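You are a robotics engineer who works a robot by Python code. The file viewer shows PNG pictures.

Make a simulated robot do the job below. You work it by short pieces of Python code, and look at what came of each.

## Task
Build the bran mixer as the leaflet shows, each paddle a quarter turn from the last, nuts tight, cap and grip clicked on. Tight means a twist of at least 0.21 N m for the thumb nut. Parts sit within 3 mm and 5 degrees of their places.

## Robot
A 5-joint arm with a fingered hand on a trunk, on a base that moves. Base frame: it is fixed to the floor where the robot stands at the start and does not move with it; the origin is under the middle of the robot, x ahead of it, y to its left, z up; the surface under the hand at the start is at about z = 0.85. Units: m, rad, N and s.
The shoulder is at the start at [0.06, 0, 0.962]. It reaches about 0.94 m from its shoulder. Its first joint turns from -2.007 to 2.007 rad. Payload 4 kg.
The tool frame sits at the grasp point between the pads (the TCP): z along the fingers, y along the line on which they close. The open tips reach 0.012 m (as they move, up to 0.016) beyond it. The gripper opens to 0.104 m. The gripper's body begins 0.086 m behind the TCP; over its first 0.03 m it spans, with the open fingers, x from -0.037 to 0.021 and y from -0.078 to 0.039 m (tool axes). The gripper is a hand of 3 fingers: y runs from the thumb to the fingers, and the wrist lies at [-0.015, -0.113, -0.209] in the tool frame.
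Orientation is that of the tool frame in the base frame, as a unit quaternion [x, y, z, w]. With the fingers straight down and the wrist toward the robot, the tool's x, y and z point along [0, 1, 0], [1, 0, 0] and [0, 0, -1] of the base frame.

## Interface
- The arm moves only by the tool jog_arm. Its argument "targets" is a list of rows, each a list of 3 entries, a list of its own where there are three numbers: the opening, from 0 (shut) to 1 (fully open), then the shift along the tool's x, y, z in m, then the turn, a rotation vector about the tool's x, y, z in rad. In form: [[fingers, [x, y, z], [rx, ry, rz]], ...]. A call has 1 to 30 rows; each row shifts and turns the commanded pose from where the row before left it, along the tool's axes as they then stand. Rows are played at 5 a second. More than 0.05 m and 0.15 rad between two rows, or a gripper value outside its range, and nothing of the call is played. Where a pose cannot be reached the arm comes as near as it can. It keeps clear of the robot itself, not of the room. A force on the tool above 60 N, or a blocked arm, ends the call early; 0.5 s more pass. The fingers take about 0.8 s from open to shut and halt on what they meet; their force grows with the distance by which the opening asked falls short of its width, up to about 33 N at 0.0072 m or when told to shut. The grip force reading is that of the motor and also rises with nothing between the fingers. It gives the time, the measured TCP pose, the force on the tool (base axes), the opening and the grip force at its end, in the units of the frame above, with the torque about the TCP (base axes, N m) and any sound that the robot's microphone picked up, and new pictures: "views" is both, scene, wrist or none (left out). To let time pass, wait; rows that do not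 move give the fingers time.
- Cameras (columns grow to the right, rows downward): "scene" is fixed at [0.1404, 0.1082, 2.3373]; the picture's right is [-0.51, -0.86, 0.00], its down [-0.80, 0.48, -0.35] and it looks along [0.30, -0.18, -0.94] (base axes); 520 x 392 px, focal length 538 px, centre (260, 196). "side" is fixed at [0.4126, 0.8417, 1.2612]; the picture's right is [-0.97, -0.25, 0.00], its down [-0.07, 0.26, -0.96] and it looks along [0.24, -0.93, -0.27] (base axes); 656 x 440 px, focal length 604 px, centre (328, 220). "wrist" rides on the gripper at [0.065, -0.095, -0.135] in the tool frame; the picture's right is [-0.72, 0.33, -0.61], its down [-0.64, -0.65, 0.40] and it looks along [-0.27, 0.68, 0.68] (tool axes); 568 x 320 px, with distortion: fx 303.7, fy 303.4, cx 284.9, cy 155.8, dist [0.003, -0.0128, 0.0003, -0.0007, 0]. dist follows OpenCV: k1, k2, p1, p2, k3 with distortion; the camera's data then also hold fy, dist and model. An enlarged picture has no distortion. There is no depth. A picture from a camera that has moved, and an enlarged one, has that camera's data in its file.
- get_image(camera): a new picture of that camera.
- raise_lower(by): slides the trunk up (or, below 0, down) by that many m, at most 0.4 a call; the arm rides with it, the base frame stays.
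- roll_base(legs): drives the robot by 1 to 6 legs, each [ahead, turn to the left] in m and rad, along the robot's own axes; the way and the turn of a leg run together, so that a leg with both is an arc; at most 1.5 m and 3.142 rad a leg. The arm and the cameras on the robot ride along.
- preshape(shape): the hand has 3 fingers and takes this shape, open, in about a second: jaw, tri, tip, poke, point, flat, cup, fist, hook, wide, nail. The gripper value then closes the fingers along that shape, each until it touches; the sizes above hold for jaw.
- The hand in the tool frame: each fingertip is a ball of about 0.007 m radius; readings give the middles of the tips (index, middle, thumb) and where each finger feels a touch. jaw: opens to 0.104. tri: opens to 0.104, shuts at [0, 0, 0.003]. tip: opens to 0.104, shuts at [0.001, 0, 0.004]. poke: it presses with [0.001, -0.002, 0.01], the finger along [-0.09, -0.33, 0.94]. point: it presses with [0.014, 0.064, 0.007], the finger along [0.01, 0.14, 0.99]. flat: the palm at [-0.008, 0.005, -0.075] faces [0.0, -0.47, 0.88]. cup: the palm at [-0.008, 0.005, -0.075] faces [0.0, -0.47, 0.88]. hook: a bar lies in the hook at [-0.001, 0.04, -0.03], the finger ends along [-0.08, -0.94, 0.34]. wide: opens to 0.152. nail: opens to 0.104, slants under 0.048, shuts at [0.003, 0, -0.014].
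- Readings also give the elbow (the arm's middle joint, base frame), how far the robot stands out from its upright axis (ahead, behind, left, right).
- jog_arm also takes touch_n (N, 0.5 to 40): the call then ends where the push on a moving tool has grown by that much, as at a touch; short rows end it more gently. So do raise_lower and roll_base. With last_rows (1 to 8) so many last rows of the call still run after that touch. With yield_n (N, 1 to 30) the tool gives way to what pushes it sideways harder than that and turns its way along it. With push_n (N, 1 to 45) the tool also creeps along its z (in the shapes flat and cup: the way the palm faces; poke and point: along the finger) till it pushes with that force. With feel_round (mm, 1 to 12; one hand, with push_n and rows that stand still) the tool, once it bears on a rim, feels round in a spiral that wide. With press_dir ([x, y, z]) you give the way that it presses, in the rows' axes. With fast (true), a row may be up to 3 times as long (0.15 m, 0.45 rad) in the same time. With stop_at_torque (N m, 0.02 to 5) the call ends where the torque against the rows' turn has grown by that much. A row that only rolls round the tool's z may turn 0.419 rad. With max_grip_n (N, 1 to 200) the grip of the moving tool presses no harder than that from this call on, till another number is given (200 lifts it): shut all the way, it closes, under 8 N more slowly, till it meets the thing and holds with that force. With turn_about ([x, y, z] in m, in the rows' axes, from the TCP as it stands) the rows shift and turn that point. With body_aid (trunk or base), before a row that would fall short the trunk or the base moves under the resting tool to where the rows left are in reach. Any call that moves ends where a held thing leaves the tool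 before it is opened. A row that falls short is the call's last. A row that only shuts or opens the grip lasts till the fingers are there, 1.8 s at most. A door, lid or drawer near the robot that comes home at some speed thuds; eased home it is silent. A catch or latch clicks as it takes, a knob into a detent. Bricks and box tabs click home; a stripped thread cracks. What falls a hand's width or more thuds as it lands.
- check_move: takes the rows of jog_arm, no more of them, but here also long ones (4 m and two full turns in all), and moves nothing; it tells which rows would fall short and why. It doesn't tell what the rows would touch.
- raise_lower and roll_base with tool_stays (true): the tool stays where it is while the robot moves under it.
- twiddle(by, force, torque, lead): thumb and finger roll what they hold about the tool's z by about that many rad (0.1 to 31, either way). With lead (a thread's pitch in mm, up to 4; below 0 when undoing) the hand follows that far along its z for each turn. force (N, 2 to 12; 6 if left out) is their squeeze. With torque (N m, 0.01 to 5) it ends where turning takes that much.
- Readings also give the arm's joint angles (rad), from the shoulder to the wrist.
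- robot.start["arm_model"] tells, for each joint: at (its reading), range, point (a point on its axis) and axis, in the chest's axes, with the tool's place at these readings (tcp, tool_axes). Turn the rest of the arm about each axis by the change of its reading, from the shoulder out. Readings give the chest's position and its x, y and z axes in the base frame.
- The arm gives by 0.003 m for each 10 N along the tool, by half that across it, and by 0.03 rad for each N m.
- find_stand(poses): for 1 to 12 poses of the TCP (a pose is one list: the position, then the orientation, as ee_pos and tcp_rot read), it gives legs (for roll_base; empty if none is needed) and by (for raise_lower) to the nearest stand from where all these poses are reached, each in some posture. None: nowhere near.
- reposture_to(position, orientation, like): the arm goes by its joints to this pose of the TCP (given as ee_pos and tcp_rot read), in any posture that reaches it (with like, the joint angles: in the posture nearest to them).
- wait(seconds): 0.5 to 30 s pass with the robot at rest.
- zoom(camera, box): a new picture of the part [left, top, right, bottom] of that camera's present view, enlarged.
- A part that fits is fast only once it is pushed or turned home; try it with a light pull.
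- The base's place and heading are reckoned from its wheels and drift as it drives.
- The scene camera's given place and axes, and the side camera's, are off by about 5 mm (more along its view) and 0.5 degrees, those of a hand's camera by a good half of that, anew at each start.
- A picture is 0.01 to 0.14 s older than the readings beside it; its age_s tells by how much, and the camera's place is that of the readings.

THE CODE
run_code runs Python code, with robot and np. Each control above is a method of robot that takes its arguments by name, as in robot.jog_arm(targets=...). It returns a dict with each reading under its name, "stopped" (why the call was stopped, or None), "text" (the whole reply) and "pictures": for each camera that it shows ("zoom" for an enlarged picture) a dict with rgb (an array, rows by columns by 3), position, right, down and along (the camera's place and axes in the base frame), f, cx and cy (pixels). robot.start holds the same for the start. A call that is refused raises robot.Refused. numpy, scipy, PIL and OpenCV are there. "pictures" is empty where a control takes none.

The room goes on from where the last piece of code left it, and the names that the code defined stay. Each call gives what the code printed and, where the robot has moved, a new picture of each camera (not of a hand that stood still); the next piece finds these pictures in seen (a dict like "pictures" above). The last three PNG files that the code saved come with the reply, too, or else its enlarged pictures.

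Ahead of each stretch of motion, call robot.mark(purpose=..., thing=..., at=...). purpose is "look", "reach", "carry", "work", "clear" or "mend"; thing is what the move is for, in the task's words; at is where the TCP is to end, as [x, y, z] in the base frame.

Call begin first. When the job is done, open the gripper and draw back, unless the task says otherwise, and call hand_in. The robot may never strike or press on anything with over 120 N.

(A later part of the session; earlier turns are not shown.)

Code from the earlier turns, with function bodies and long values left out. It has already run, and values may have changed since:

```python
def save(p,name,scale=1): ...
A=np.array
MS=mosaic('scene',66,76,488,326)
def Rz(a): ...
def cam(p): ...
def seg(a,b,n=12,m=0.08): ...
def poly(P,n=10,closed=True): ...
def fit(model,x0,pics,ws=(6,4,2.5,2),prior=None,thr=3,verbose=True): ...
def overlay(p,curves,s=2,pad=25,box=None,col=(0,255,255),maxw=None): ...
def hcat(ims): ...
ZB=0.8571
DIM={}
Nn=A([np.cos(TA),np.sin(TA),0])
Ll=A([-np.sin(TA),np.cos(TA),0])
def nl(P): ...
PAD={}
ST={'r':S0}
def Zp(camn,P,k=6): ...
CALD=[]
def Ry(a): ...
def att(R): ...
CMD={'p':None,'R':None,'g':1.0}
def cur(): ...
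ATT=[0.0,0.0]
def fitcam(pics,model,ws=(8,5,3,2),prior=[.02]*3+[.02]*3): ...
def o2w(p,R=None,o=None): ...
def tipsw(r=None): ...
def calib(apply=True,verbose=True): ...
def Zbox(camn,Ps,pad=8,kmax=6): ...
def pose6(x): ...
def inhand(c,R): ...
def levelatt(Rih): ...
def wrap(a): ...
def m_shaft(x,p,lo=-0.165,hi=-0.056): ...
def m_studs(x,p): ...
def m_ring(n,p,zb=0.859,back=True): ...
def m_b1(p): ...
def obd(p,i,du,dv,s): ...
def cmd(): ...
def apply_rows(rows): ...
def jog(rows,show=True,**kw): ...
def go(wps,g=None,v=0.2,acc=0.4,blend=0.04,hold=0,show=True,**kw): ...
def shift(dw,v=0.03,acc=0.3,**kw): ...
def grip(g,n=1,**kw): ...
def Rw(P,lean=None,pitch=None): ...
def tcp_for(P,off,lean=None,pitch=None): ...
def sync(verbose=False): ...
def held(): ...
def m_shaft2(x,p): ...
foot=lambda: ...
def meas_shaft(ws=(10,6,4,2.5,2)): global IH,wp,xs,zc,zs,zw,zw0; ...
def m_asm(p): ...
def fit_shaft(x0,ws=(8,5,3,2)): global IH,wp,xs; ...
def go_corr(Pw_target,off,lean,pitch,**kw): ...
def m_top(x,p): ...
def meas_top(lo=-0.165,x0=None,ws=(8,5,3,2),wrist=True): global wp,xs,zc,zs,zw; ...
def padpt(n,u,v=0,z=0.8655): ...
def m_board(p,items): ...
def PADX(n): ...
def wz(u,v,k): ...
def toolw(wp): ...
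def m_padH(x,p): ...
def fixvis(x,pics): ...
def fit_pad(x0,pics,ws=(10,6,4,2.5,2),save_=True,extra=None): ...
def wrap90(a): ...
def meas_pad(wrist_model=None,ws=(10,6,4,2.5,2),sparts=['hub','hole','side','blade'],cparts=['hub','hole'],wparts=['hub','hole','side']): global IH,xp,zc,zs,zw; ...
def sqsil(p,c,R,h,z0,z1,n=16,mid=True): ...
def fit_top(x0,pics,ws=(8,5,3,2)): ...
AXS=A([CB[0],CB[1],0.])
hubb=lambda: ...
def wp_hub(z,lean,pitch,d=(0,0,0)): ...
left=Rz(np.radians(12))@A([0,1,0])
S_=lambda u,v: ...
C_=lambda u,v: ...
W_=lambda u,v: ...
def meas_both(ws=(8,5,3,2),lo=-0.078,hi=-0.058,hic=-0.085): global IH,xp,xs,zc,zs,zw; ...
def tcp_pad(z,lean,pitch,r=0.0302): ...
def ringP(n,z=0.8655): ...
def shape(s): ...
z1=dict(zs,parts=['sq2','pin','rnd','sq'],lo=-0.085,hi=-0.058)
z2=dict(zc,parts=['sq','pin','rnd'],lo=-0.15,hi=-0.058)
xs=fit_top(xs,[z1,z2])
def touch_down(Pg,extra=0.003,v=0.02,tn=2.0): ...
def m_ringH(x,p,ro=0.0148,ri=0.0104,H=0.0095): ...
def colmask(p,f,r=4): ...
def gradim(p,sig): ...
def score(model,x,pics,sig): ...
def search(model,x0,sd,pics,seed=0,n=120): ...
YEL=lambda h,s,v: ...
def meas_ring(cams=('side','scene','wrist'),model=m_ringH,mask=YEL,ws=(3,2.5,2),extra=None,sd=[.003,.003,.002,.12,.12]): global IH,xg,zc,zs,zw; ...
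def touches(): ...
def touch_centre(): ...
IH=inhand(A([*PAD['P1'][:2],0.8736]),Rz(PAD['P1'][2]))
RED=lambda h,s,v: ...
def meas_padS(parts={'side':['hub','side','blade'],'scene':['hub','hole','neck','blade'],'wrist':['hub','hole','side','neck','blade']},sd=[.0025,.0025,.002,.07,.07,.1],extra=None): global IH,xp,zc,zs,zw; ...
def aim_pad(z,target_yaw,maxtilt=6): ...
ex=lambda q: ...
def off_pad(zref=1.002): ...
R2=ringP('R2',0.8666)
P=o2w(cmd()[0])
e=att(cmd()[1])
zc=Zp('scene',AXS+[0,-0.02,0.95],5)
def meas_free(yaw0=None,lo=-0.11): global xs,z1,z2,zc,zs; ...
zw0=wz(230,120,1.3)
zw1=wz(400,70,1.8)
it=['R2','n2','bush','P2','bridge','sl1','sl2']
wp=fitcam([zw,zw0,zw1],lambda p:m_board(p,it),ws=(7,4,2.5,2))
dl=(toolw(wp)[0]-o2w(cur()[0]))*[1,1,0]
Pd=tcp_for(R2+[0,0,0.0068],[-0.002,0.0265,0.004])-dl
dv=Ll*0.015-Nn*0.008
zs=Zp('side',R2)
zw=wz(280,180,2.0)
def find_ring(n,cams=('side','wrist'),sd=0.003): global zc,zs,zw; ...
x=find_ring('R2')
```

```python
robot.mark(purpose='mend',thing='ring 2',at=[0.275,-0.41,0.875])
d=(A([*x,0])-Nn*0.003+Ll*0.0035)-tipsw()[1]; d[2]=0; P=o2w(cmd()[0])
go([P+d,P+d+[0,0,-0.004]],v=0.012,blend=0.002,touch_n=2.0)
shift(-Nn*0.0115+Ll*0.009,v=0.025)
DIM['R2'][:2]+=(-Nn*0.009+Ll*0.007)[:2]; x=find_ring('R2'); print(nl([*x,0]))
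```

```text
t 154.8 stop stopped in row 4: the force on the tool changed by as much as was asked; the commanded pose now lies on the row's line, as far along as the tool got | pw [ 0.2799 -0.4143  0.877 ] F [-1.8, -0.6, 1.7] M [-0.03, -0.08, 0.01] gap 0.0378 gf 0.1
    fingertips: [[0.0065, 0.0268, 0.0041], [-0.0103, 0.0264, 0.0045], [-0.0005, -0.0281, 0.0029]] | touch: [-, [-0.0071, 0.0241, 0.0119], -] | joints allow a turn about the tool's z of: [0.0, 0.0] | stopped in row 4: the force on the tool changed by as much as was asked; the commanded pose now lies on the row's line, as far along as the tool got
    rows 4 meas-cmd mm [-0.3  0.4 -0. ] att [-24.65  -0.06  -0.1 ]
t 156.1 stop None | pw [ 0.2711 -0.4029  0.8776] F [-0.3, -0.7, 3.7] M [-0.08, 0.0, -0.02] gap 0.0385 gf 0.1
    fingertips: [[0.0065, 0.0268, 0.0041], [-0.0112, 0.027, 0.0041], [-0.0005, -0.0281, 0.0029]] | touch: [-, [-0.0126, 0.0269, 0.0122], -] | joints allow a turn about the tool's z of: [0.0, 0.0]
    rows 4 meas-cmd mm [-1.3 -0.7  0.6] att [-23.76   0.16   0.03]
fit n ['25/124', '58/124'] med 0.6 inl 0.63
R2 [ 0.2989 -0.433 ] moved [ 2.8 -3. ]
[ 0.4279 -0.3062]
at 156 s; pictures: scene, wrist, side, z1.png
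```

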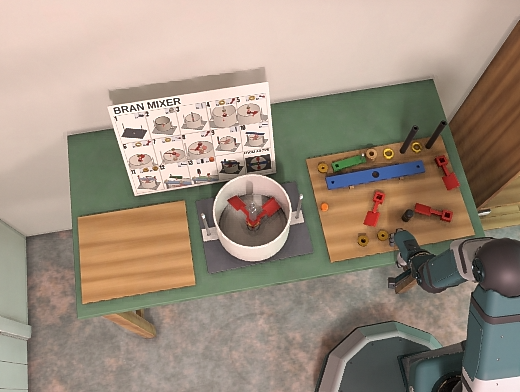

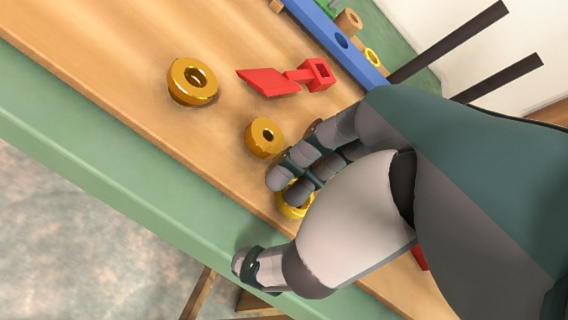

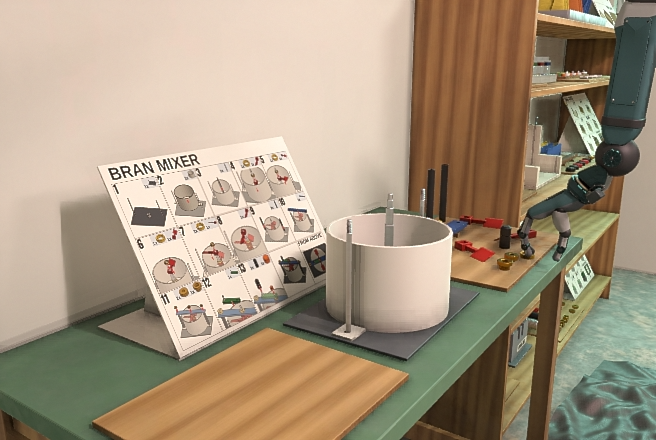

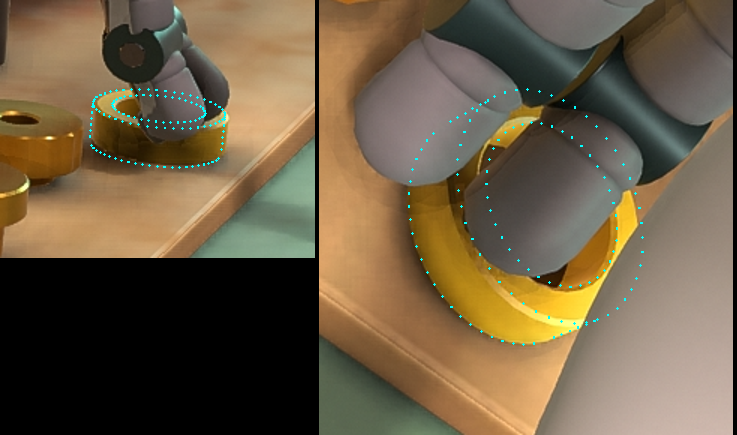

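```python
robot.mark(purpose='reach',thing='ring 2',at=[float(a) for a in ringP('R2')])
Pg=tcp_for(ringP('R2',0.8650),[-0.003,0.0015,0.004]); P=o2w(cmd()[0])
go([dict(p=P+[0,0,0.008],g=0.35),Pg+[0,0,0.017],Pg+[0,0,0.006]],v=0.05,blend=0.006)
touch_down(Pg,extra=0.002)
def close_on(n=8,lift=0.0006,rows=5):
    R=cmd()[1]; up=[float(a) for a in R.T@A([0,0,lift])]
    return jog([[CMD['g'],up,[0,0,0]]]+[[0,[0,0,0],[0,0,0]]]*rows,max_grip_n=n)
close_on(9)
zs=Zp('side',ringP('R2')+[0,0,.02]); save(zs,'z1.png',1.2)
```

```text
t 157.9 stop None | pw [ 0.2982 -0.4286  0.8752] F [-0.6, 0.1, 0.3] M [-0.02, -0.02, -0.04] gap 0.0374 gf 0.0
    fingertips: [[0.0053, 0.0259, 0.0041], [-0.0114, 0.0257, 0.0033], [-0.0002, -0.0271, 0.0029]] | joints allow a turn about the tool's z of: [0.0, 0.0]
    rows 6 meas-cmd mm [-0.7  1.   0.2] att [-25.58  -0.1    0.06]
t 159.3 stop stopped in row 3: the force on the tool changed by as much as was asked; the commanded pose now lies on the row's line, as far along as the tool got | pw [ 0.2995 -0.4298  0.8683] F [-1.0, 0.0, 0.6] M [0.02, 0.0, -0.01] gap 0.0367 gf 0.1
    fingertips: [[0.0053, 0.0259, 0.0041], [-0.0114, 0.0257, 0.0033], [-0.0002, -0.0271, 0.0029]] | touch: [[0.0102, 0.0277, 0.012], -, -] | joints allow a turn about the tool's z of: [0.0, 0.0] | stopped in row 3: the force on the tool changed by as much as was asked; the commanded pose now lies on the row's line, as far along as the tool got
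    rows 3 meas-cmd mm [-0.2 -0.3 -0.1] att [-25.58  -0.06  -0.1 ]
t 161.0 stop None | pw [ 0.2993 -0.43    0.8689] F [0.0, 0.0, 0.3] M [-0.02, 0.0, -0.02] gap 0.0209 gf 6.1
    mean force: [0.09, 0.05, 0.51] | fingertips: [[0.0067, 0.0165, 0.0044], [-0.0108, 0.018, 0.0044], [-0.0001, -0.0186, 0.0029]] | touch: [[0.0042, 0.0112, 0.0044], [-0.0085, 0.0132, 0.0037], [-0.0021, -0.0143, 0.0031]] | joints allow a turn about the tool's z of: [0.0, 0.0]
    rows 6 meas-cmd mm [-0.4 -0.5 -0.2] att [-25.58  -0.19   0.12]
at 161 s; pictures: scene, wrist, side, z1.png
```

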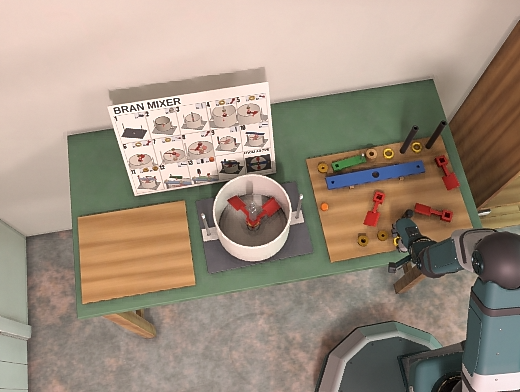

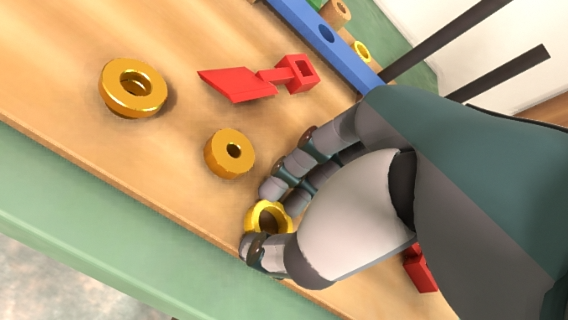

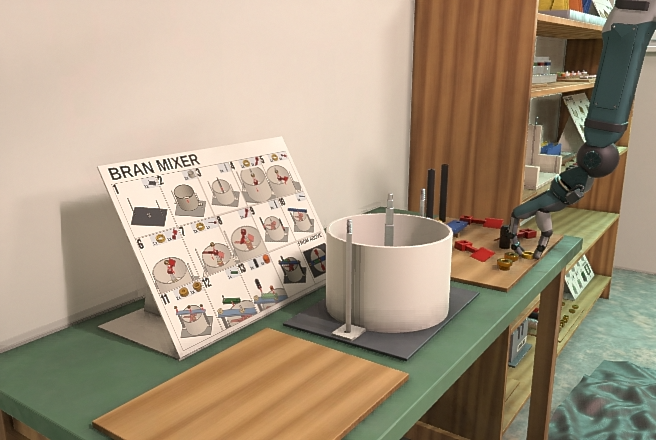

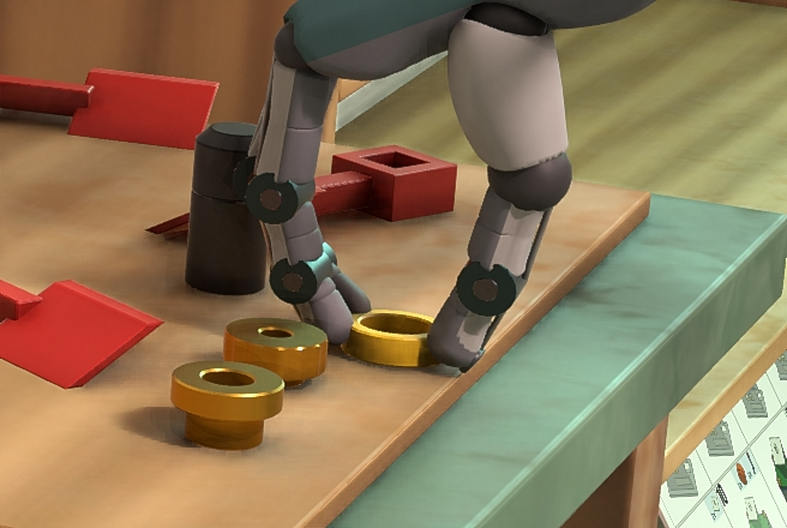

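```python
def carry_ring(name,via=[]):
    global IH
    robot.mark(purpose='carry',thing=name,at=[float(AXS[0]),float(AXS[1]),0.985])
    tc,_=touch_centre(); p,R=o2w(*cur()); IH=(A([tc[0],tc[1],0.0025]),R.T)
    ATT[:]=levelatt(IH[1]); P=o2w(cmd()[0]); e=att(cmd()[1])
    Pt=tcp_for(AXS+[0,0,1.0535+0.0095+0.004],IH[0])
    go([dict(p=w,lean=e[1],pitch=e[2]) for w in via]+[Pt+[0,0,0.025],Pt],v=0.18,acc=0.25,blend=0.05,hold=1)
    meas_ring(extra=ex,sd=[.0015,.0015,.001,.06,.06]); tc,_=touch_centre(); p,R=o2w(*cur()); print('off by pictures',((xg[:2]-xs[:2])*1000).round(1),'by touch',(((p+R@tc)[:2]-xs[:2])*1000).round(1))
P=o2w(cmd()[0])
carry_ring('ring 2',[P+[0,0,0.02]-Nn*0.002,P+[0,0,0.21]-Nn*0.002+Ll*0.01])
```

```text
t 165.5 stop None | pw [ 0.5461 -0.1017  1.0693] F [0.0, -0.3, 0.0] M [0.01, 0.0, 0.0] gap 0.021 gf 6.3
    fingertips: [[0.0067, 0.0165, 0.0044], [-0.0108, 0.018, 0.0044], [-0.0001, -0.0186, 0.0029]] | touch: [[0.0042, 0.0114, 0.0041], [-0.0085, 0.0126, 0.0037], [-0.0021, -0.0147, 0.0033]] | joints allow a turn about the tool's z of: [0.0, 0.0]
    rows 22 meas-cmd mm [ 0.2 -0.9 -0.2] att [12.34  0.05  0.48]
fit n ['69/124', '30/124', '64/124'] med 0.55 inl 0.64
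part [ 0.545  -0.1048  1.0683] tilt [4.  0.8] in hand [-0.0028 -0.0018  0.001 ] level [-4.1  0.6]
off by pictures [-1.9 -0.3] by touch [-0.6 -0.6]
at 166 s; pictures: scene, wrist, side, z1.png
```

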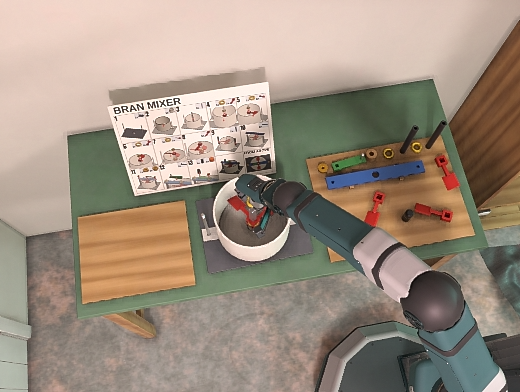

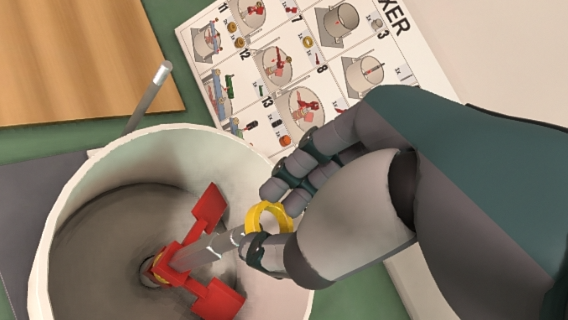

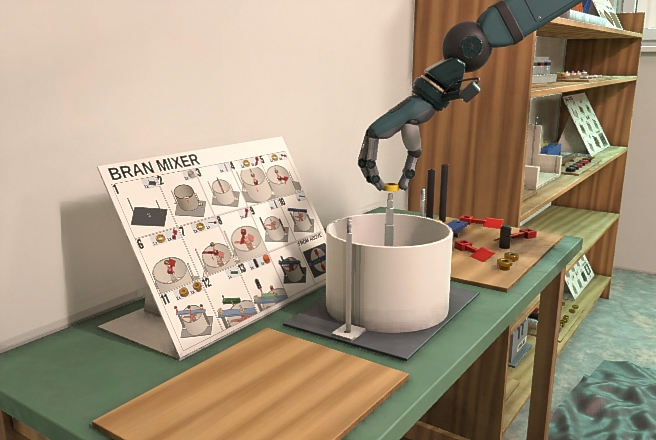

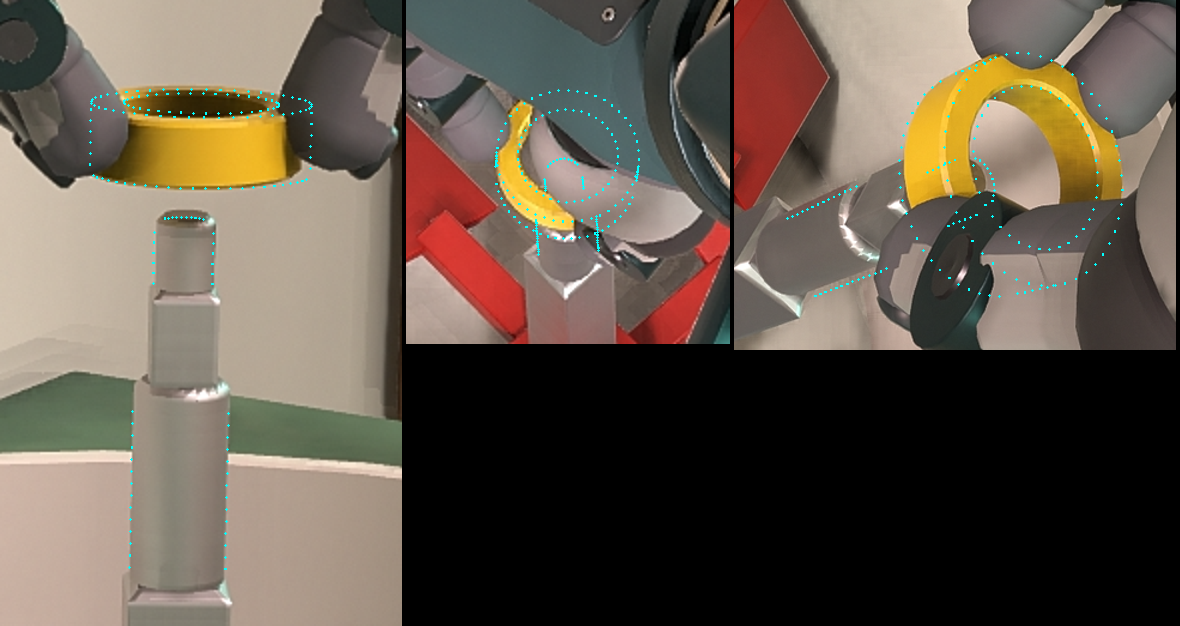

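```python
def thread_ring(name,zrel=0.983,g=0.4):
    tc,_=touch_centre(); p,R=o2w(*cur()); d=-0.5*((p+R@tc)[:2]+xg[:2])+xs[:2]; P=o2w(cmd()[0])+[d[0],d[1],0]
    go([P+[0,0,-0.005],[P[0],P[1],1.016]],v=0.06,blend=0.004,show=False)
    r=go([[P[0],P[1],zrel]],v=0.025,touch_n=2.0)
    return r
r=thread_ring('ring 2')
assert not r['stopped']
robot.mark(purpose='clear',thing='ring 2',at=[float(AXS[0]),float(AXS[1]),1.08])
grip(0.4,1)
Pn=padpt('P5',0.035,0,0.8665); robot.mark(purpose='reach',thing='paddle 3',at=[float(a) for a in Pn])
P=o2w(cmd()[0]); ATT[:]=[np.radians(-1.5),np.radians(-1)]; Pg=tcp_for(Pn,[0.0007,0,0.0035])
go([dict(p=P+[0,0,0.12],lean=0,pitch=0),[0.40,-0.33,1.09],Pg+[0,0,0.12]],v=0.22,blend=0.06)
shape('tip')
go([dict(p=Pg+[0,0,0.05],g=0.2),dict(p=Pg+[0,0,0.02],g=0.2)],v=0.12,hold=1)
print((Rz(-PAD['P5'][2])@(tipsw()-padpt('P5',0,0,ZB)).T).T)
zw=wz(240,200,2.0)
save(hcat([overlay(zw,m_padH([*PAD['P5'][:2],0.8736,0,0,PAD['P5'][2]],zw),box='all',s=1.4),meas_free()]),'z1.png')
```

```text
t 168.8 stop None | pw [ 0.5476 -0.1011  0.9827] F [0.6, -0.2, 0.1] M [-0.01, -0.01, -0.01] gap 0.021 gf 6.3
    fingertips: [[0.0067, 0.0165, 0.0044], [-0.0108, 0.018, 0.0044], [-0.0001, -0.0186, 0.0029]] | touch: [[0.004, 0.0113, 0.0039], [-0.0084, 0.0133, 0.0039], [-0.0028, -0.0139, 0.0032]] | joints allow a turn about the tool's z of: [0.0, 0.0]
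    rows 7 meas-cmd mm [ 0.4 -0.8 -0.3] att [12.34  0.05  0.48]
t 170.1 stop None | pw [ 0.5475 -0.1011  0.9831] F [-0.6, -0.6, 0.6] M [0.01, -0.01, 0.0] gap 0.0411 gf 0.1
    mean force: [0.0, 0.06, 0.1] | fingertips: [[0.0064, 0.0282, 0.0039], [-0.0108, 0.0283, 0.004], [0.0003, -0.0296, 0.0033]] | joints allow a turn about the tool's z of: [0.0, 0.0]
    rows 1 meas-cmd mm [ 0.3 -0.8  0.1] att [12.34  0.03  0.32]
t 174.2 stop None | pw [ 0.3128 -0.5696  0.9896] F [0.1, -0.8, 0.2] M [-0.01, 0.0, -0.03] gap 0.0408 gf 0.0
    fingertips: [[0.0064, 0.0282, 0.0039], [-0.0108, 0.0283, 0.004], [-0.0005, -0.0278, 0.0033]] | joints allow a turn about the tool's z of: [0.0, 0.0]
    rows 18 meas-cmd mm [-0.  -1.  -0.4] att [-36.88  -1.44  -0.82]
t 180.0 stop None | pw [ 0.3118 -0.5697  0.8885] F [0.4, 0.2, 0.6] M [0.03, -0.01, 0.0] gap 0.0248 gf 9.4
    fingertips: [[0.0007, 0.015, 0.0034], [-0.0078, -0.0038, -0.0479], [-0.0001, -0.0164, 0.0021]] | joints allow a turn about the tool's z of: [0.0, 0.0]
    rows 7 meas-cmd mm [-1.  -1.1 -1.5] att [-36.88  -1.44  -0.82]
[[ 0.0363 -0.0149  0.0282]
 [ 0.0256  0.0031  0.0796]
 [ 0.0297  0.016   0.0291]]
fit n ['167/170', '131/140'] med 0.32 inl 0.91
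shaft [ 0.5466 -0.1044  1.0524] [ -0.    0.1 102.1]
at 180 s; pictures: scene, wrist, side, z1.png
```

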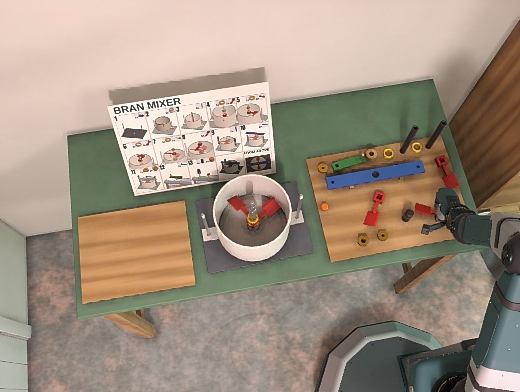

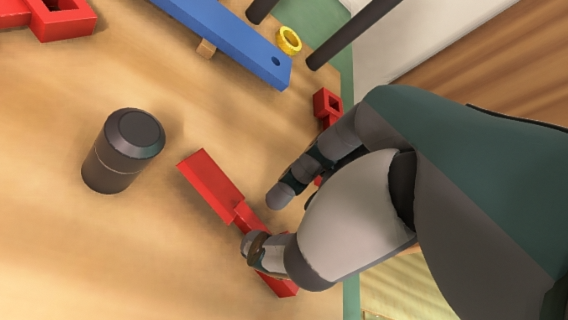

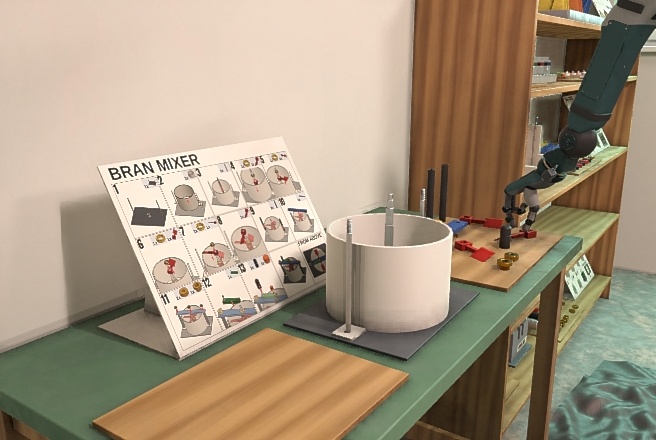

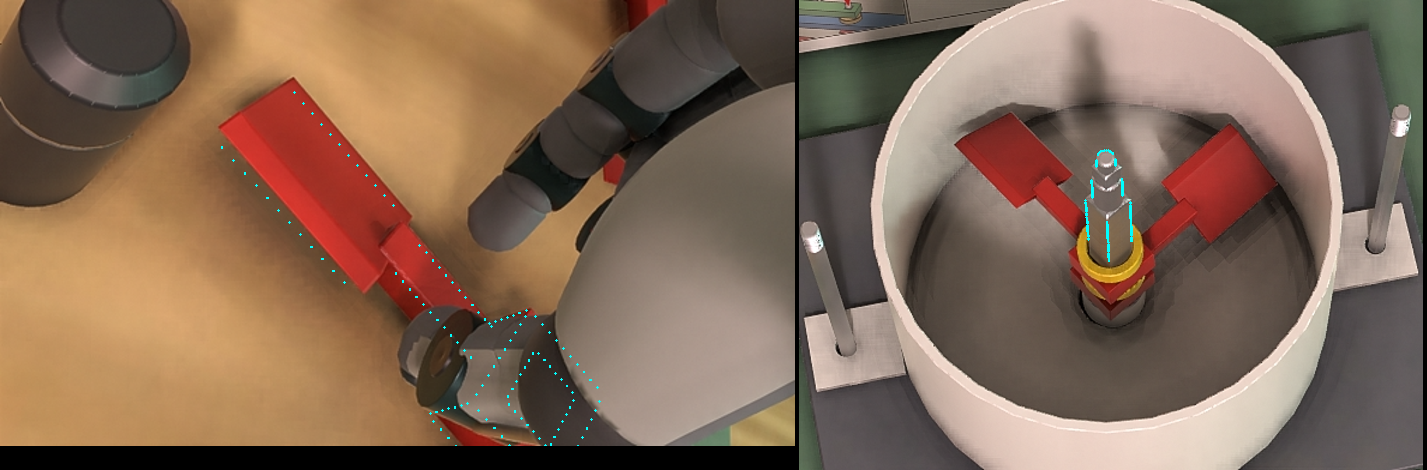

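```python
Rt=o2w(*cur())[1]; Pg2=Pg+Rt[:,1]*0.0012+Rt[:,0]*0.001
touch_down(Pg2,extra=0.003)
close_on(10,0.0004,rows=3)
robot.mark(purpose='carry',thing='paddle 3',at=[0.538,-0.07,0.946])
IH=inhand(A([*PAD['P5'][:2],0.8736])+Rt[:,1]*0.001,Rz(PAD['P5'][2]))
shift([0,0,0.045],v=0.07,hold=1)
def m_padH(x,p):
    "origin: centre of the hub's top"
    c,R=pose6(x); e=lambda u,v,w=0:c+R@A([u,v,w]); h,hi,H=0.014,0.0075,0.0165; t=R.T@(cam(p)[1]-c); pa=p.get('parts',['hub','hole','side','neck','blade']); out=[]
    K=[(h,h),(-h,h),(-h,-h),(h,-h)]; N=[(0,1),(-1,0),(0,-1),(1,0)]; tv=p.get('tv',t); vis=[(tv[0]*a+tv[1]*b)>h for a,b in N]
    if 'hub' in pa: out+=poly([e(*k) for k in K],10)
    if 'hole' in pa: out+=poly([e(hi,hi),e(-hi,hi),e(-hi,-hi),e(hi,-hi)],7)
    if 'side' in pa:
        for i in range(4):
            if vis[i] and i!=3: out.append(seg(e(*K[i],-H),e(*K[(i+1)%4],-H),10))
            if vis[i] or vis[i-1]: out.append(seg(e(*K[i]),e(*K[i],-H),7))
    if 'neck' in pa: out+=[seg(e(0.016,s*.00475,-.003),e(0.046,s*.00475,-.003)) for s in (1,-1)]
    if 'blade' in pa:
        a,b,w,w2=BL; out+=[seg(e(a,w,0),e(b,w,0),16),seg(e(a,-w,-H),e(b,-w,-H),16),seg(e(b,w,0),e(b,w2,0),4),seg(e(b,w2,0),e(b,-w,-H),12)]
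        if 'blade2' in pa: out+=[seg(e(a,w2,0),e(b,w2,0),12)]
    return out
BL=A([0.0468,0.0905,0.0168,0.0098])
x0=A([*PAD['P3'][:2],0.8736,0,0,PAD['P3'][2]]); q=dict(MS,parts=['blade','blade2'])
def mb(b,p):
    BL[:]=b; return m_padH(x0,p)
BL[:]=fit(mb,BL.copy(),[q],ws=(3,2),prior=[.0002,1,1,1]); print(BL)
meas_padS(parts={'side':['hub','side','blade'],'scene':['blade','blade2'],'wrist':['neck','blade','blade2']},sd=[.003,.003,.002,.05,.05,.1])
```

```text
t 182.1 stop stopped in row 7: the force on the tool changed by as much as was asked; the commanded pose now lies on the row's line, as far along as the tool got | pw [ 0.3153 -0.5682  0.8692] F [-0.1, -1.0, 0.9] M [0.0, 0.02, -0.01] gap 0.0191 gf 0.0
    fingertips: [[-0.0004, 0.0172, 0.0042], [-0.0087, -0.0043, -0.0476], [0.0003, -0.018, 0.0028]] | touch: [-, -, [0.0037, -0.0222, 0.0121]] | joints allow a turn about the tool's z of: [0.0, 0.0] | stopped in row 7: the force on the tool changed by as much as was asked; the commanded pose now lies on the row's line, as far along as the tool got
    rows 7 meas-cmd mm [ 0.1 -0.1  0.5] att [-36.78  -1.38  -0.72]
t 184.1 stop None | pw [ 0.3151 -0.5682  0.8693] F [0.2, 0.4, 0.1] M [0.01, 0.01, -0.01] gap 0.0053 gf 9.8
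    mean force: [-0.2, -0.03, 0.11] | fingertips: [[0.0023, 0.009, 0.0042], [-0.0094, -0.0037, -0.056], [0.0002, -0.0116, 0.0031]] | touch: [[0.0024, 0.0038, 0.0036], -, [0.0, -0.0058, 0.0032]] | joints allow a turn about the tool's z of: [0.0, 0.0]
    rows 4 meas-cmd mm [-0.1 -0.1  0.2] att [-36.78  -1.38  -0.72]
t 185.4 stop None | pw [ 0.3142 -0.5681  0.9154] F [0.2, 0.6, 0.3] M [0.02, 0.03, 0.0] gap 0.0042 gf 10.2
    fingertips: [[0.0023, 0.009, 0.0042], [-0.0089, -0.0019, -0.0592], [0.0014, -0.0109, 0.0027]] | touch: [[0.002, 0.0035, 0.0027], -, [0.0017, -0.0061, 0.0032]] | joints allow a turn about the tool's z of: [0.0, 0.0]
    rows 6 meas-cmd mm [-1.  -0.   1.3] att [-36.88  -1.54  -0.77]
fit n ['60/60'] med 0.28 inl 1.0
[0.0468 0.0904 0.017  0.0109]
fit n ['95/119', '60/60', '54/84'] med 0.37 inl 0.76
hub [ 0.2913 -0.5951  0.9178] [-0.1 -2.4 53.3] pred [-0.1  0.1 42.5] in hand [-0.0354 -0.0021 -0.0015] level [-4.  -0.7]
at 185 s; pictures: scene, wrist, side, z1.png
```

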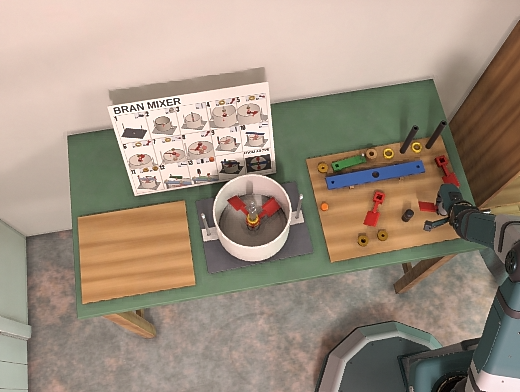

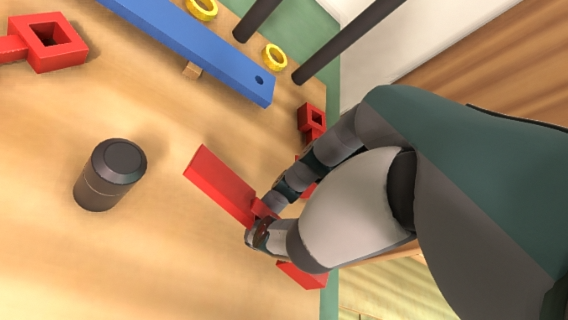

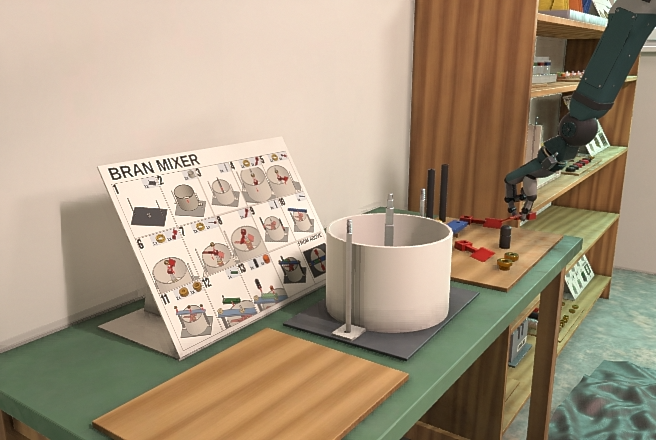

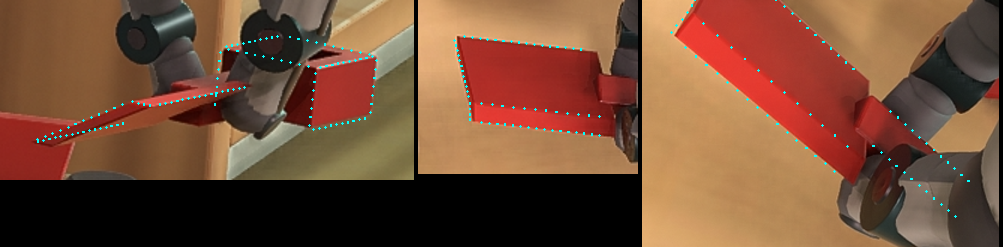

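```python
ATT[:]=aim_pad(1.02,xs[5]+np.radians(1.5),5); P=o2w(cmd()[0]); e=att(cmd()[1]); w=wp_hub(1.058,*ATT)
go([dict(p=P+[0,0,0.19],lean=e[1],pitch=e[2]),w['p']+[0,0,0.03],w],v=0.2,acc=0.3,blend=0.06,hold=1)
PP={'side':['hub','side','blade'],'scene':['blade','blade2'],'wrist':['neck','blade','blade2','side']}
meas_padS(parts=PP,extra=ex,sd=[.002,.002,.0015,.04,.04,.05]); d=off_pad()
```

```text
level mismatch 7.1 tilt 5.0 left 0.2
t 190.3 stop None | pw [ 0.5406 -0.0717  1.0742] F [-0.3, 0.5, -0.4] M [0.0, 0.03, -0.02] gap 0.0033 gf 9.6
    fingertips: [[0.0012, 0.0084, 0.0037], [-0.0089, -0.0019, -0.0592], [0.0008, -0.0094, 0.0027]] | touch: [[0.0008, 0.0051, 0.0045], -, [0.0003, -0.0045, 0.0038]] | joints allow a turn about the tool's z of: [0.0, 0.0]
    rows 23 meas-cmd mm [-0.2 -0.4  0.6] att [13.24  1.39 -0.65]
fit n ['42/119', '59/60', '61/115'] med 0.34 inl 0.89
hub [ 0.5469 -0.1069  1.0757] [ 3.9 -4.9 99.1] pred [  0.   -5.3 103.4] in hand [-0.0356 -0.0019 -0.0024] level [-3.8 -4.2]
bottom-shaft top mm [-1.1 -1.2  6.9] mismatch -3.0
at 190 s; pictures: scene, wrist, side, z1.png
```

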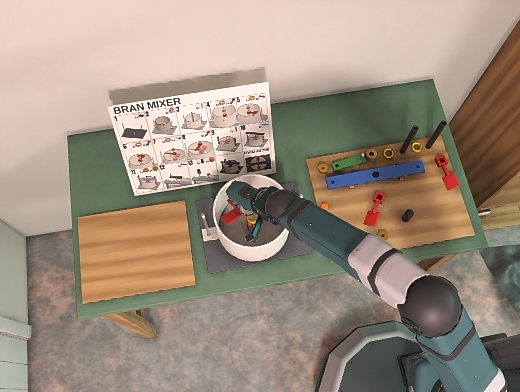

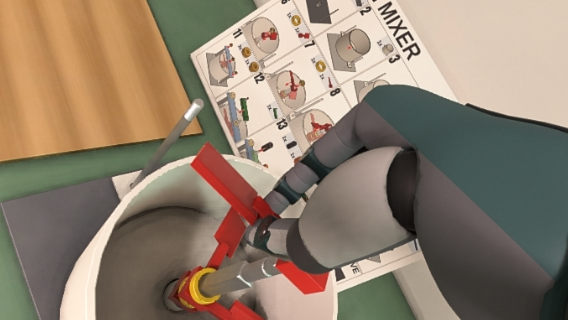

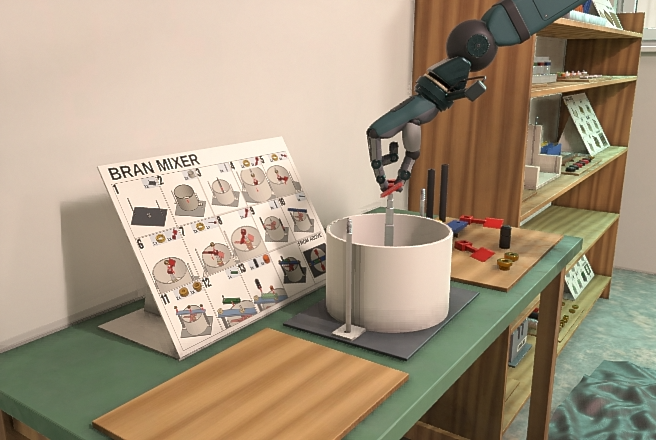

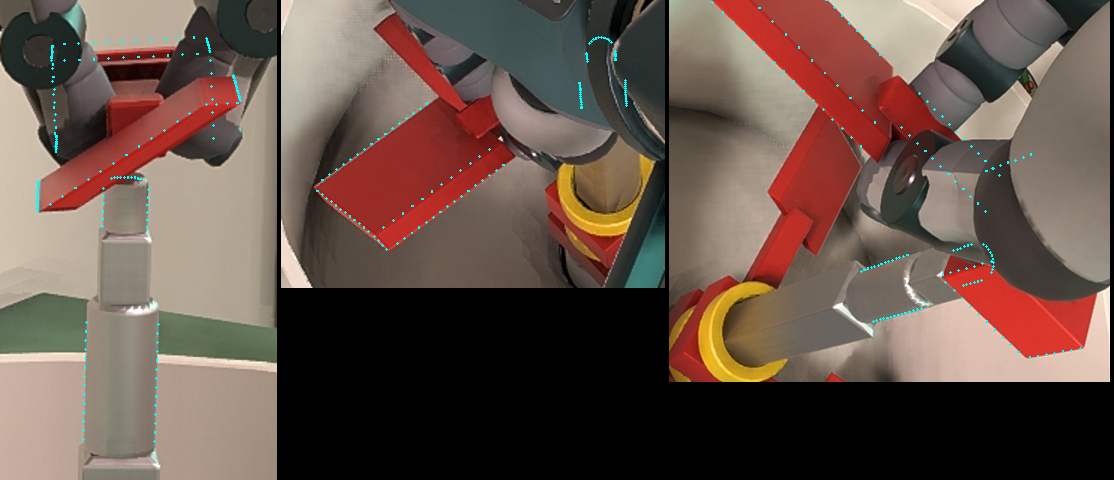

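```python
la=levelatt(IH[1]); la0,pi0=aim_pad(1.02,xs[5],4); dd=-(cur()[0]-cmd()[0])*[1,1,0]*0.5
go([wp_hub(1.052,la0,pi0,dd),wp_hub(1.007,la0,pi0,dd)],v=0.035,blend=0.004)
la1=la[0]+np.radians(1.0)
go([wp_hub(0.996,la0,pi0,dd),wp_hub(0.982,la1,pi0,dd)],v=0.015,blend=0.002,touch_n=2.5); ATT[:]=[la1,pi0]
meas_padS(parts=PP,extra=ex,sd=[.002,.002,.004,.06,.1,.05]); d=off_pad()
```

```text
level mismatch 3.5 tilt 2.9 left 0.0
t 192.7 stop None | pw [ 0.5391 -0.0706  1.0209] F [0.4, -0.3, 0.0] M [0.0, 0.0, -0.02] gap 0.0033 gf 10.2
    fingertips: [[0.0012, 0.0084, 0.0037], [-0.0089, -0.0019, -0.0592], [0.0002, -0.0106, 0.003]] | touch: [[0.0012, 0.0048, 0.0035], -, [-0.0002, -0.0054, 0.002]] | joints allow a turn about the tool's z of: [0.0, 0.0]
    rows 10 meas-cmd mm [0.1 0.2 0.2] att [16.07 -0.82 -4.06]
t 195.0 stop None | pw [ 0.5376 -0.0726  0.9941] F [-0.7, -0.7, 0.0] M [0.01, 0.01, -0.02] gap 0.0033 gf 10.6
    fingertips: [[0.0012, 0.0084, 0.0037], [-0.0089, -0.0019, -0.0592], [0.0002, -0.0106, 0.003]] | touch: [[0.0008, 0.0048, 0.0034], -, [-0.0005, -0.0046, 0.0031]] | joints allow a turn about the tool's z of: [0.0, 0.0]
    rows 10 meas-cmd mm [ 0.3 -1.9 -0.4] att [18.48 -2.78 -3.98]
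fit n ['36/119', '60/60', '64/115'] med 0.32 inl 0.77
hub [ 0.5464 -0.1057  0.9986] [ -0.3  -0.6 104.7] pred [  0.3  -1.  104.4] in hand [-0.0343 -0.002  -0.0029] level [-3.4 -3.6]
bottom-shaft top mm [ -0.2  -1.1 -70.4] mismatch 2.6
at 195 s; pictures: scene, wrist, side, z1.png
```

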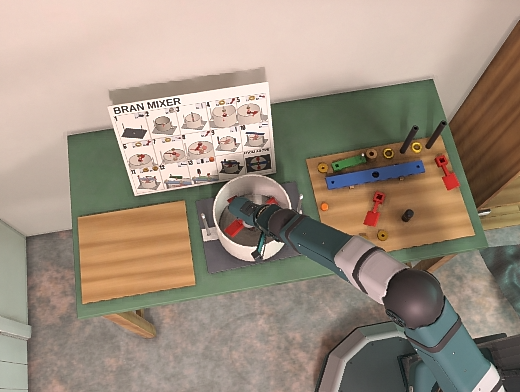

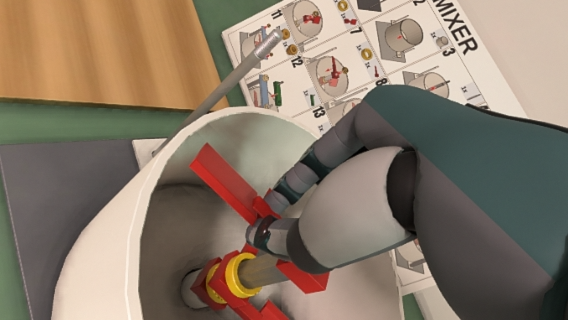

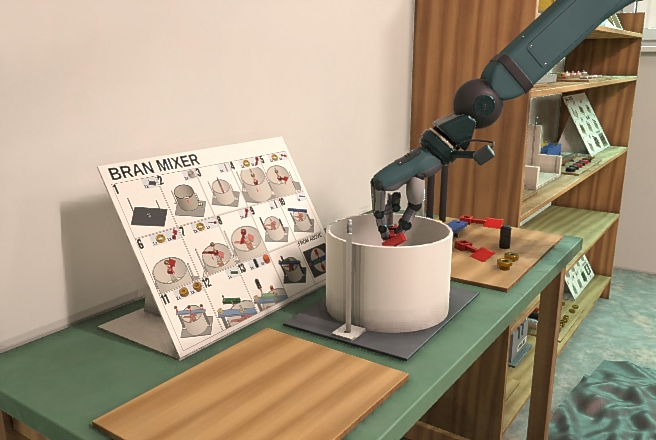

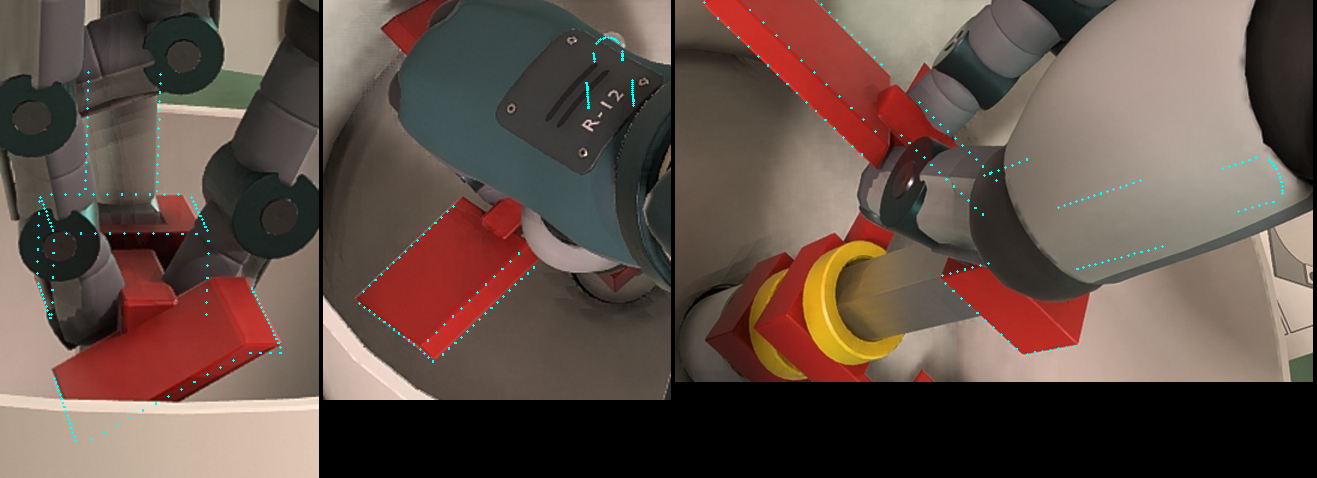

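```python
P=o2w(cmd()[0]); r=go([P+[0,0,-0.053]],v=0.025,touch_n=2.5)
print('hub top about',held()[0])
assert abs(held()[0][2]-0.9495)<0.004
grip(0.2,1)
TH=A(ST['r']['fingertips'][2]); robot.mark(purpose='work',thing='shaft',at=[0.565,-0.06,0.948])
def wp_thumb(a,u,z,lean,pitch,side=0.011):
    return dict(p=tcp_for(AXS+[0,0,z]+Rz(np.radians(a))@A([u,side,0]),TH,np.radians(lean),np.radians(pitch)),lean=np.radians(lean),pitch=np.radians(pitch))
W=[wp_thumb(a,0.035+0.002*k,0.9425,-3-2*k,-5-10*k) for a,k in [(103,0.1),(94,.35),(85,.6),(76,.8),(66,1)]]
go(W,v=0.03,blend=0.006,hold=1)
zc=Zp('scene',AXS+[0,0.01,0.95],5); zw=wz(250,200,1.6); zs=Zp('side',AXS+[0,0,1.02],5); save(hcat([zc['rgb'],zw['rgb'],zs['rgb']]),'z1.png',1)
```

```text
t 197.6 stop None | pw [ 0.5368 -0.0704  0.9427] F [-0.3, -0.2, 0.1] M [-0.02, 0.01, 0.0] gap 0.0033 gf 9.7
    fingertips: [[0.0012, 0.0084, 0.0037], [-0.0089, -0.0019, -0.0592], [0.0002, -0.0106, 0.003]] | touch: [[0.002, 0.005, 0.0041], -, [-0.0002, -0.0045, 0.0026]] | joints allow a turn about the tool's z of: [0.0, 0.0]
    rows 11 meas-cmd mm [-0.5  0.3  1.2] att [18.39 -2.62 -4.01]
hub top about [ 0.5455 -0.1036  0.9471]
t 198.9 stop None | pw [ 0.5368 -0.0706  0.9423] F [0.5, -0.1, 0.1] M [-0.01, 0.0, -0.02] gap 0.0214 gf 0.1
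    mean force: [0.15, 0.17, 0.35] | fingertips: [[-0.0004, 0.0179, 0.0036], [-0.009, -0.0046, -0.0501], [-0.0003, -0.0177, 0.0033]] | joints allow a turn about the tool's z of: [0.0, 0.0]
    rows 1 meas-cmd mm [-0.5  0.1  0.8] att [18.39 -2.62 -4.01]
t 201.5 stop None | pw [ 0.5661 -0.0604  0.9499] F [-0.1, -0.2, 0.7] M [0.01, 0.01, -0.02] gap 0.0215 gf 0.1
    fingertips: [[-0.0004, 0.0179, 0.0036], [-0.0096, -0.0038, -0.0461], [-0.0002, -0.0192, 0.0028]] | touch: [-, -, [-0.0037, -0.0146, 0.0052]] | joints allow a turn about the tool's z of: [0.0, 0.0]
    rows 12 meas-cmd mm [-0.4 -0.1 -0.3] att [ 19.58  -4.93 -14.58]
at 202 s; pictures: scene, wrist, side, z1.png
```

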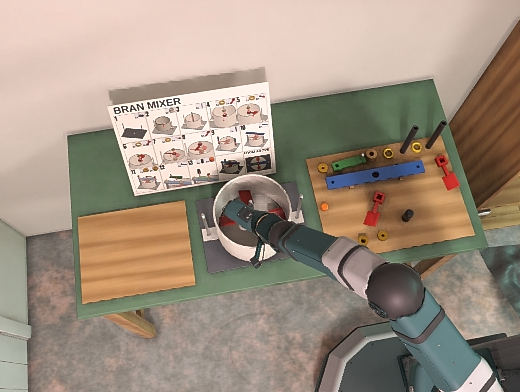

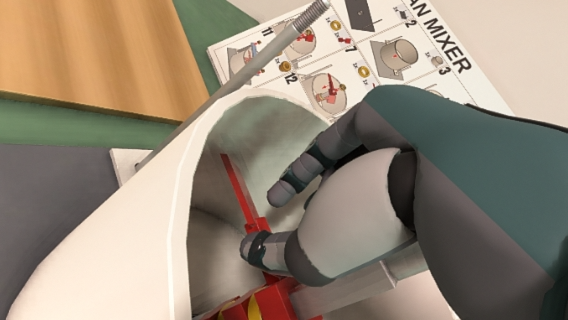

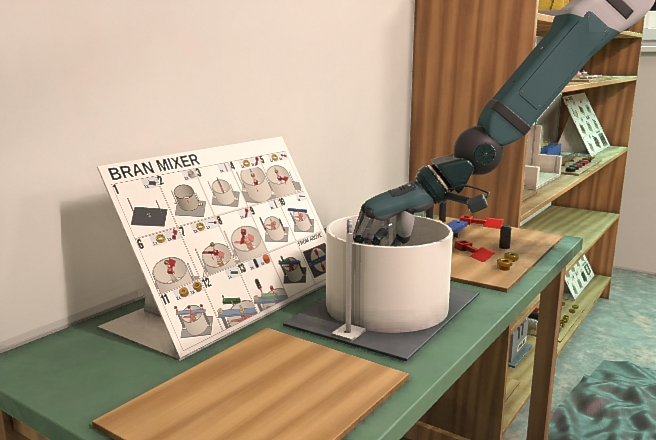

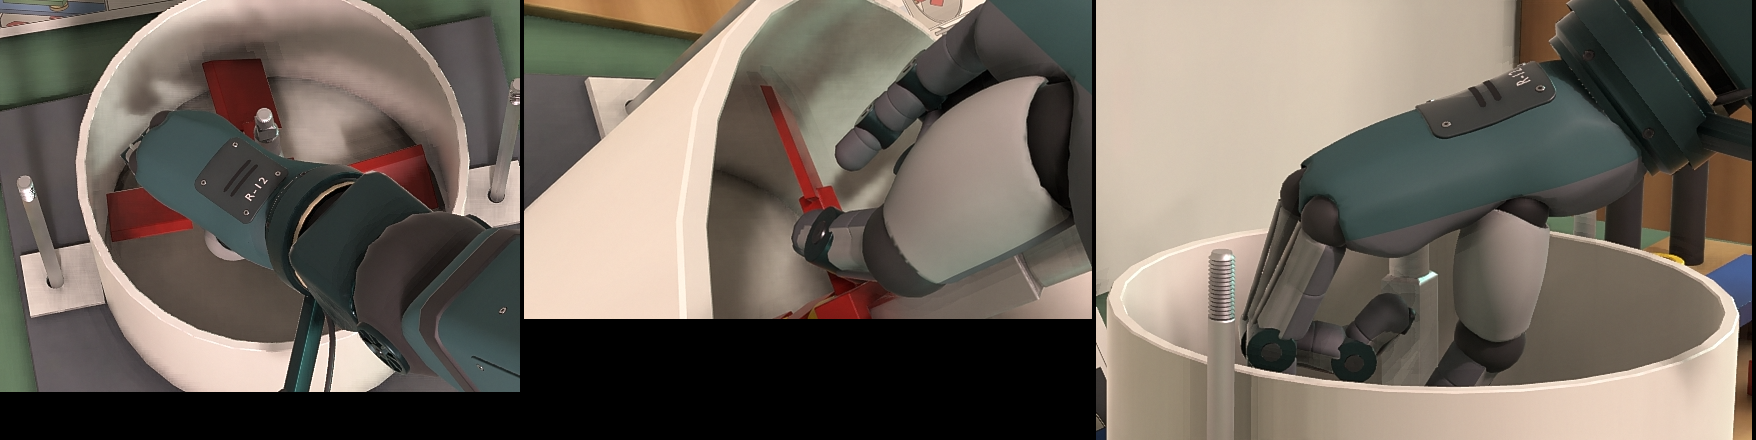

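```python
ZH=[0.8979+0.026*i for i in range(5)]
def m_blades(x,p,idx):
    out=[]
    for k,i in enumerate(idx): out+=m_padH([AXS[0]+x[-2],AXS[1]+x[-1],ZH[i],0,0,x[k]],dict(p,parts=p.get('bp',['blade','blade2'])))
    return out
def meas_blades(y1,n,pic=None,sd=0.08):
    zc=Zp('scene',AXS+[0,0,0.93],5) if pic is None else pic; colmask(zc,RED,3); out=[]
    for i in range(n):
        m=lambda x,p:m_blades(x,p,[i]); x0=A([y1+i*np.pi/2,0,0]); x=search(m,x0,[sd,.0015,.0015],[zc],n=50); x=fit(m,x,[zc],ws=(3,2),prior=[1,.002,.002],verbose=False); out.append(x)
        print('paddle',i+1,'yaw',np.degrees(wrap(x[0])).round(1),'mod',(np.degrees(x[0]-i*np.pi/2)%360).round(1),'shift',(x[1:]*1000).round(1))
    return out,overlay(zc,sum([m_blades(x,zc,[i]) for i,x in enumerate(out)],[]),box='all',s=1.5)
o,im=meas_blades(np.radians(71+180),3,zc); save(im,'z1.png')
```

```text
paddle 1 yaw -103.9 mod 256.1 shift [0.6 0.5]
paddle 2 yaw -14.7 mod 255.3 shift [0.2 1.5]
paddle 3 yaw 68.7 mod 248.7 shift [1.3 1. ]
at 202 s; pictures: z1.png
```

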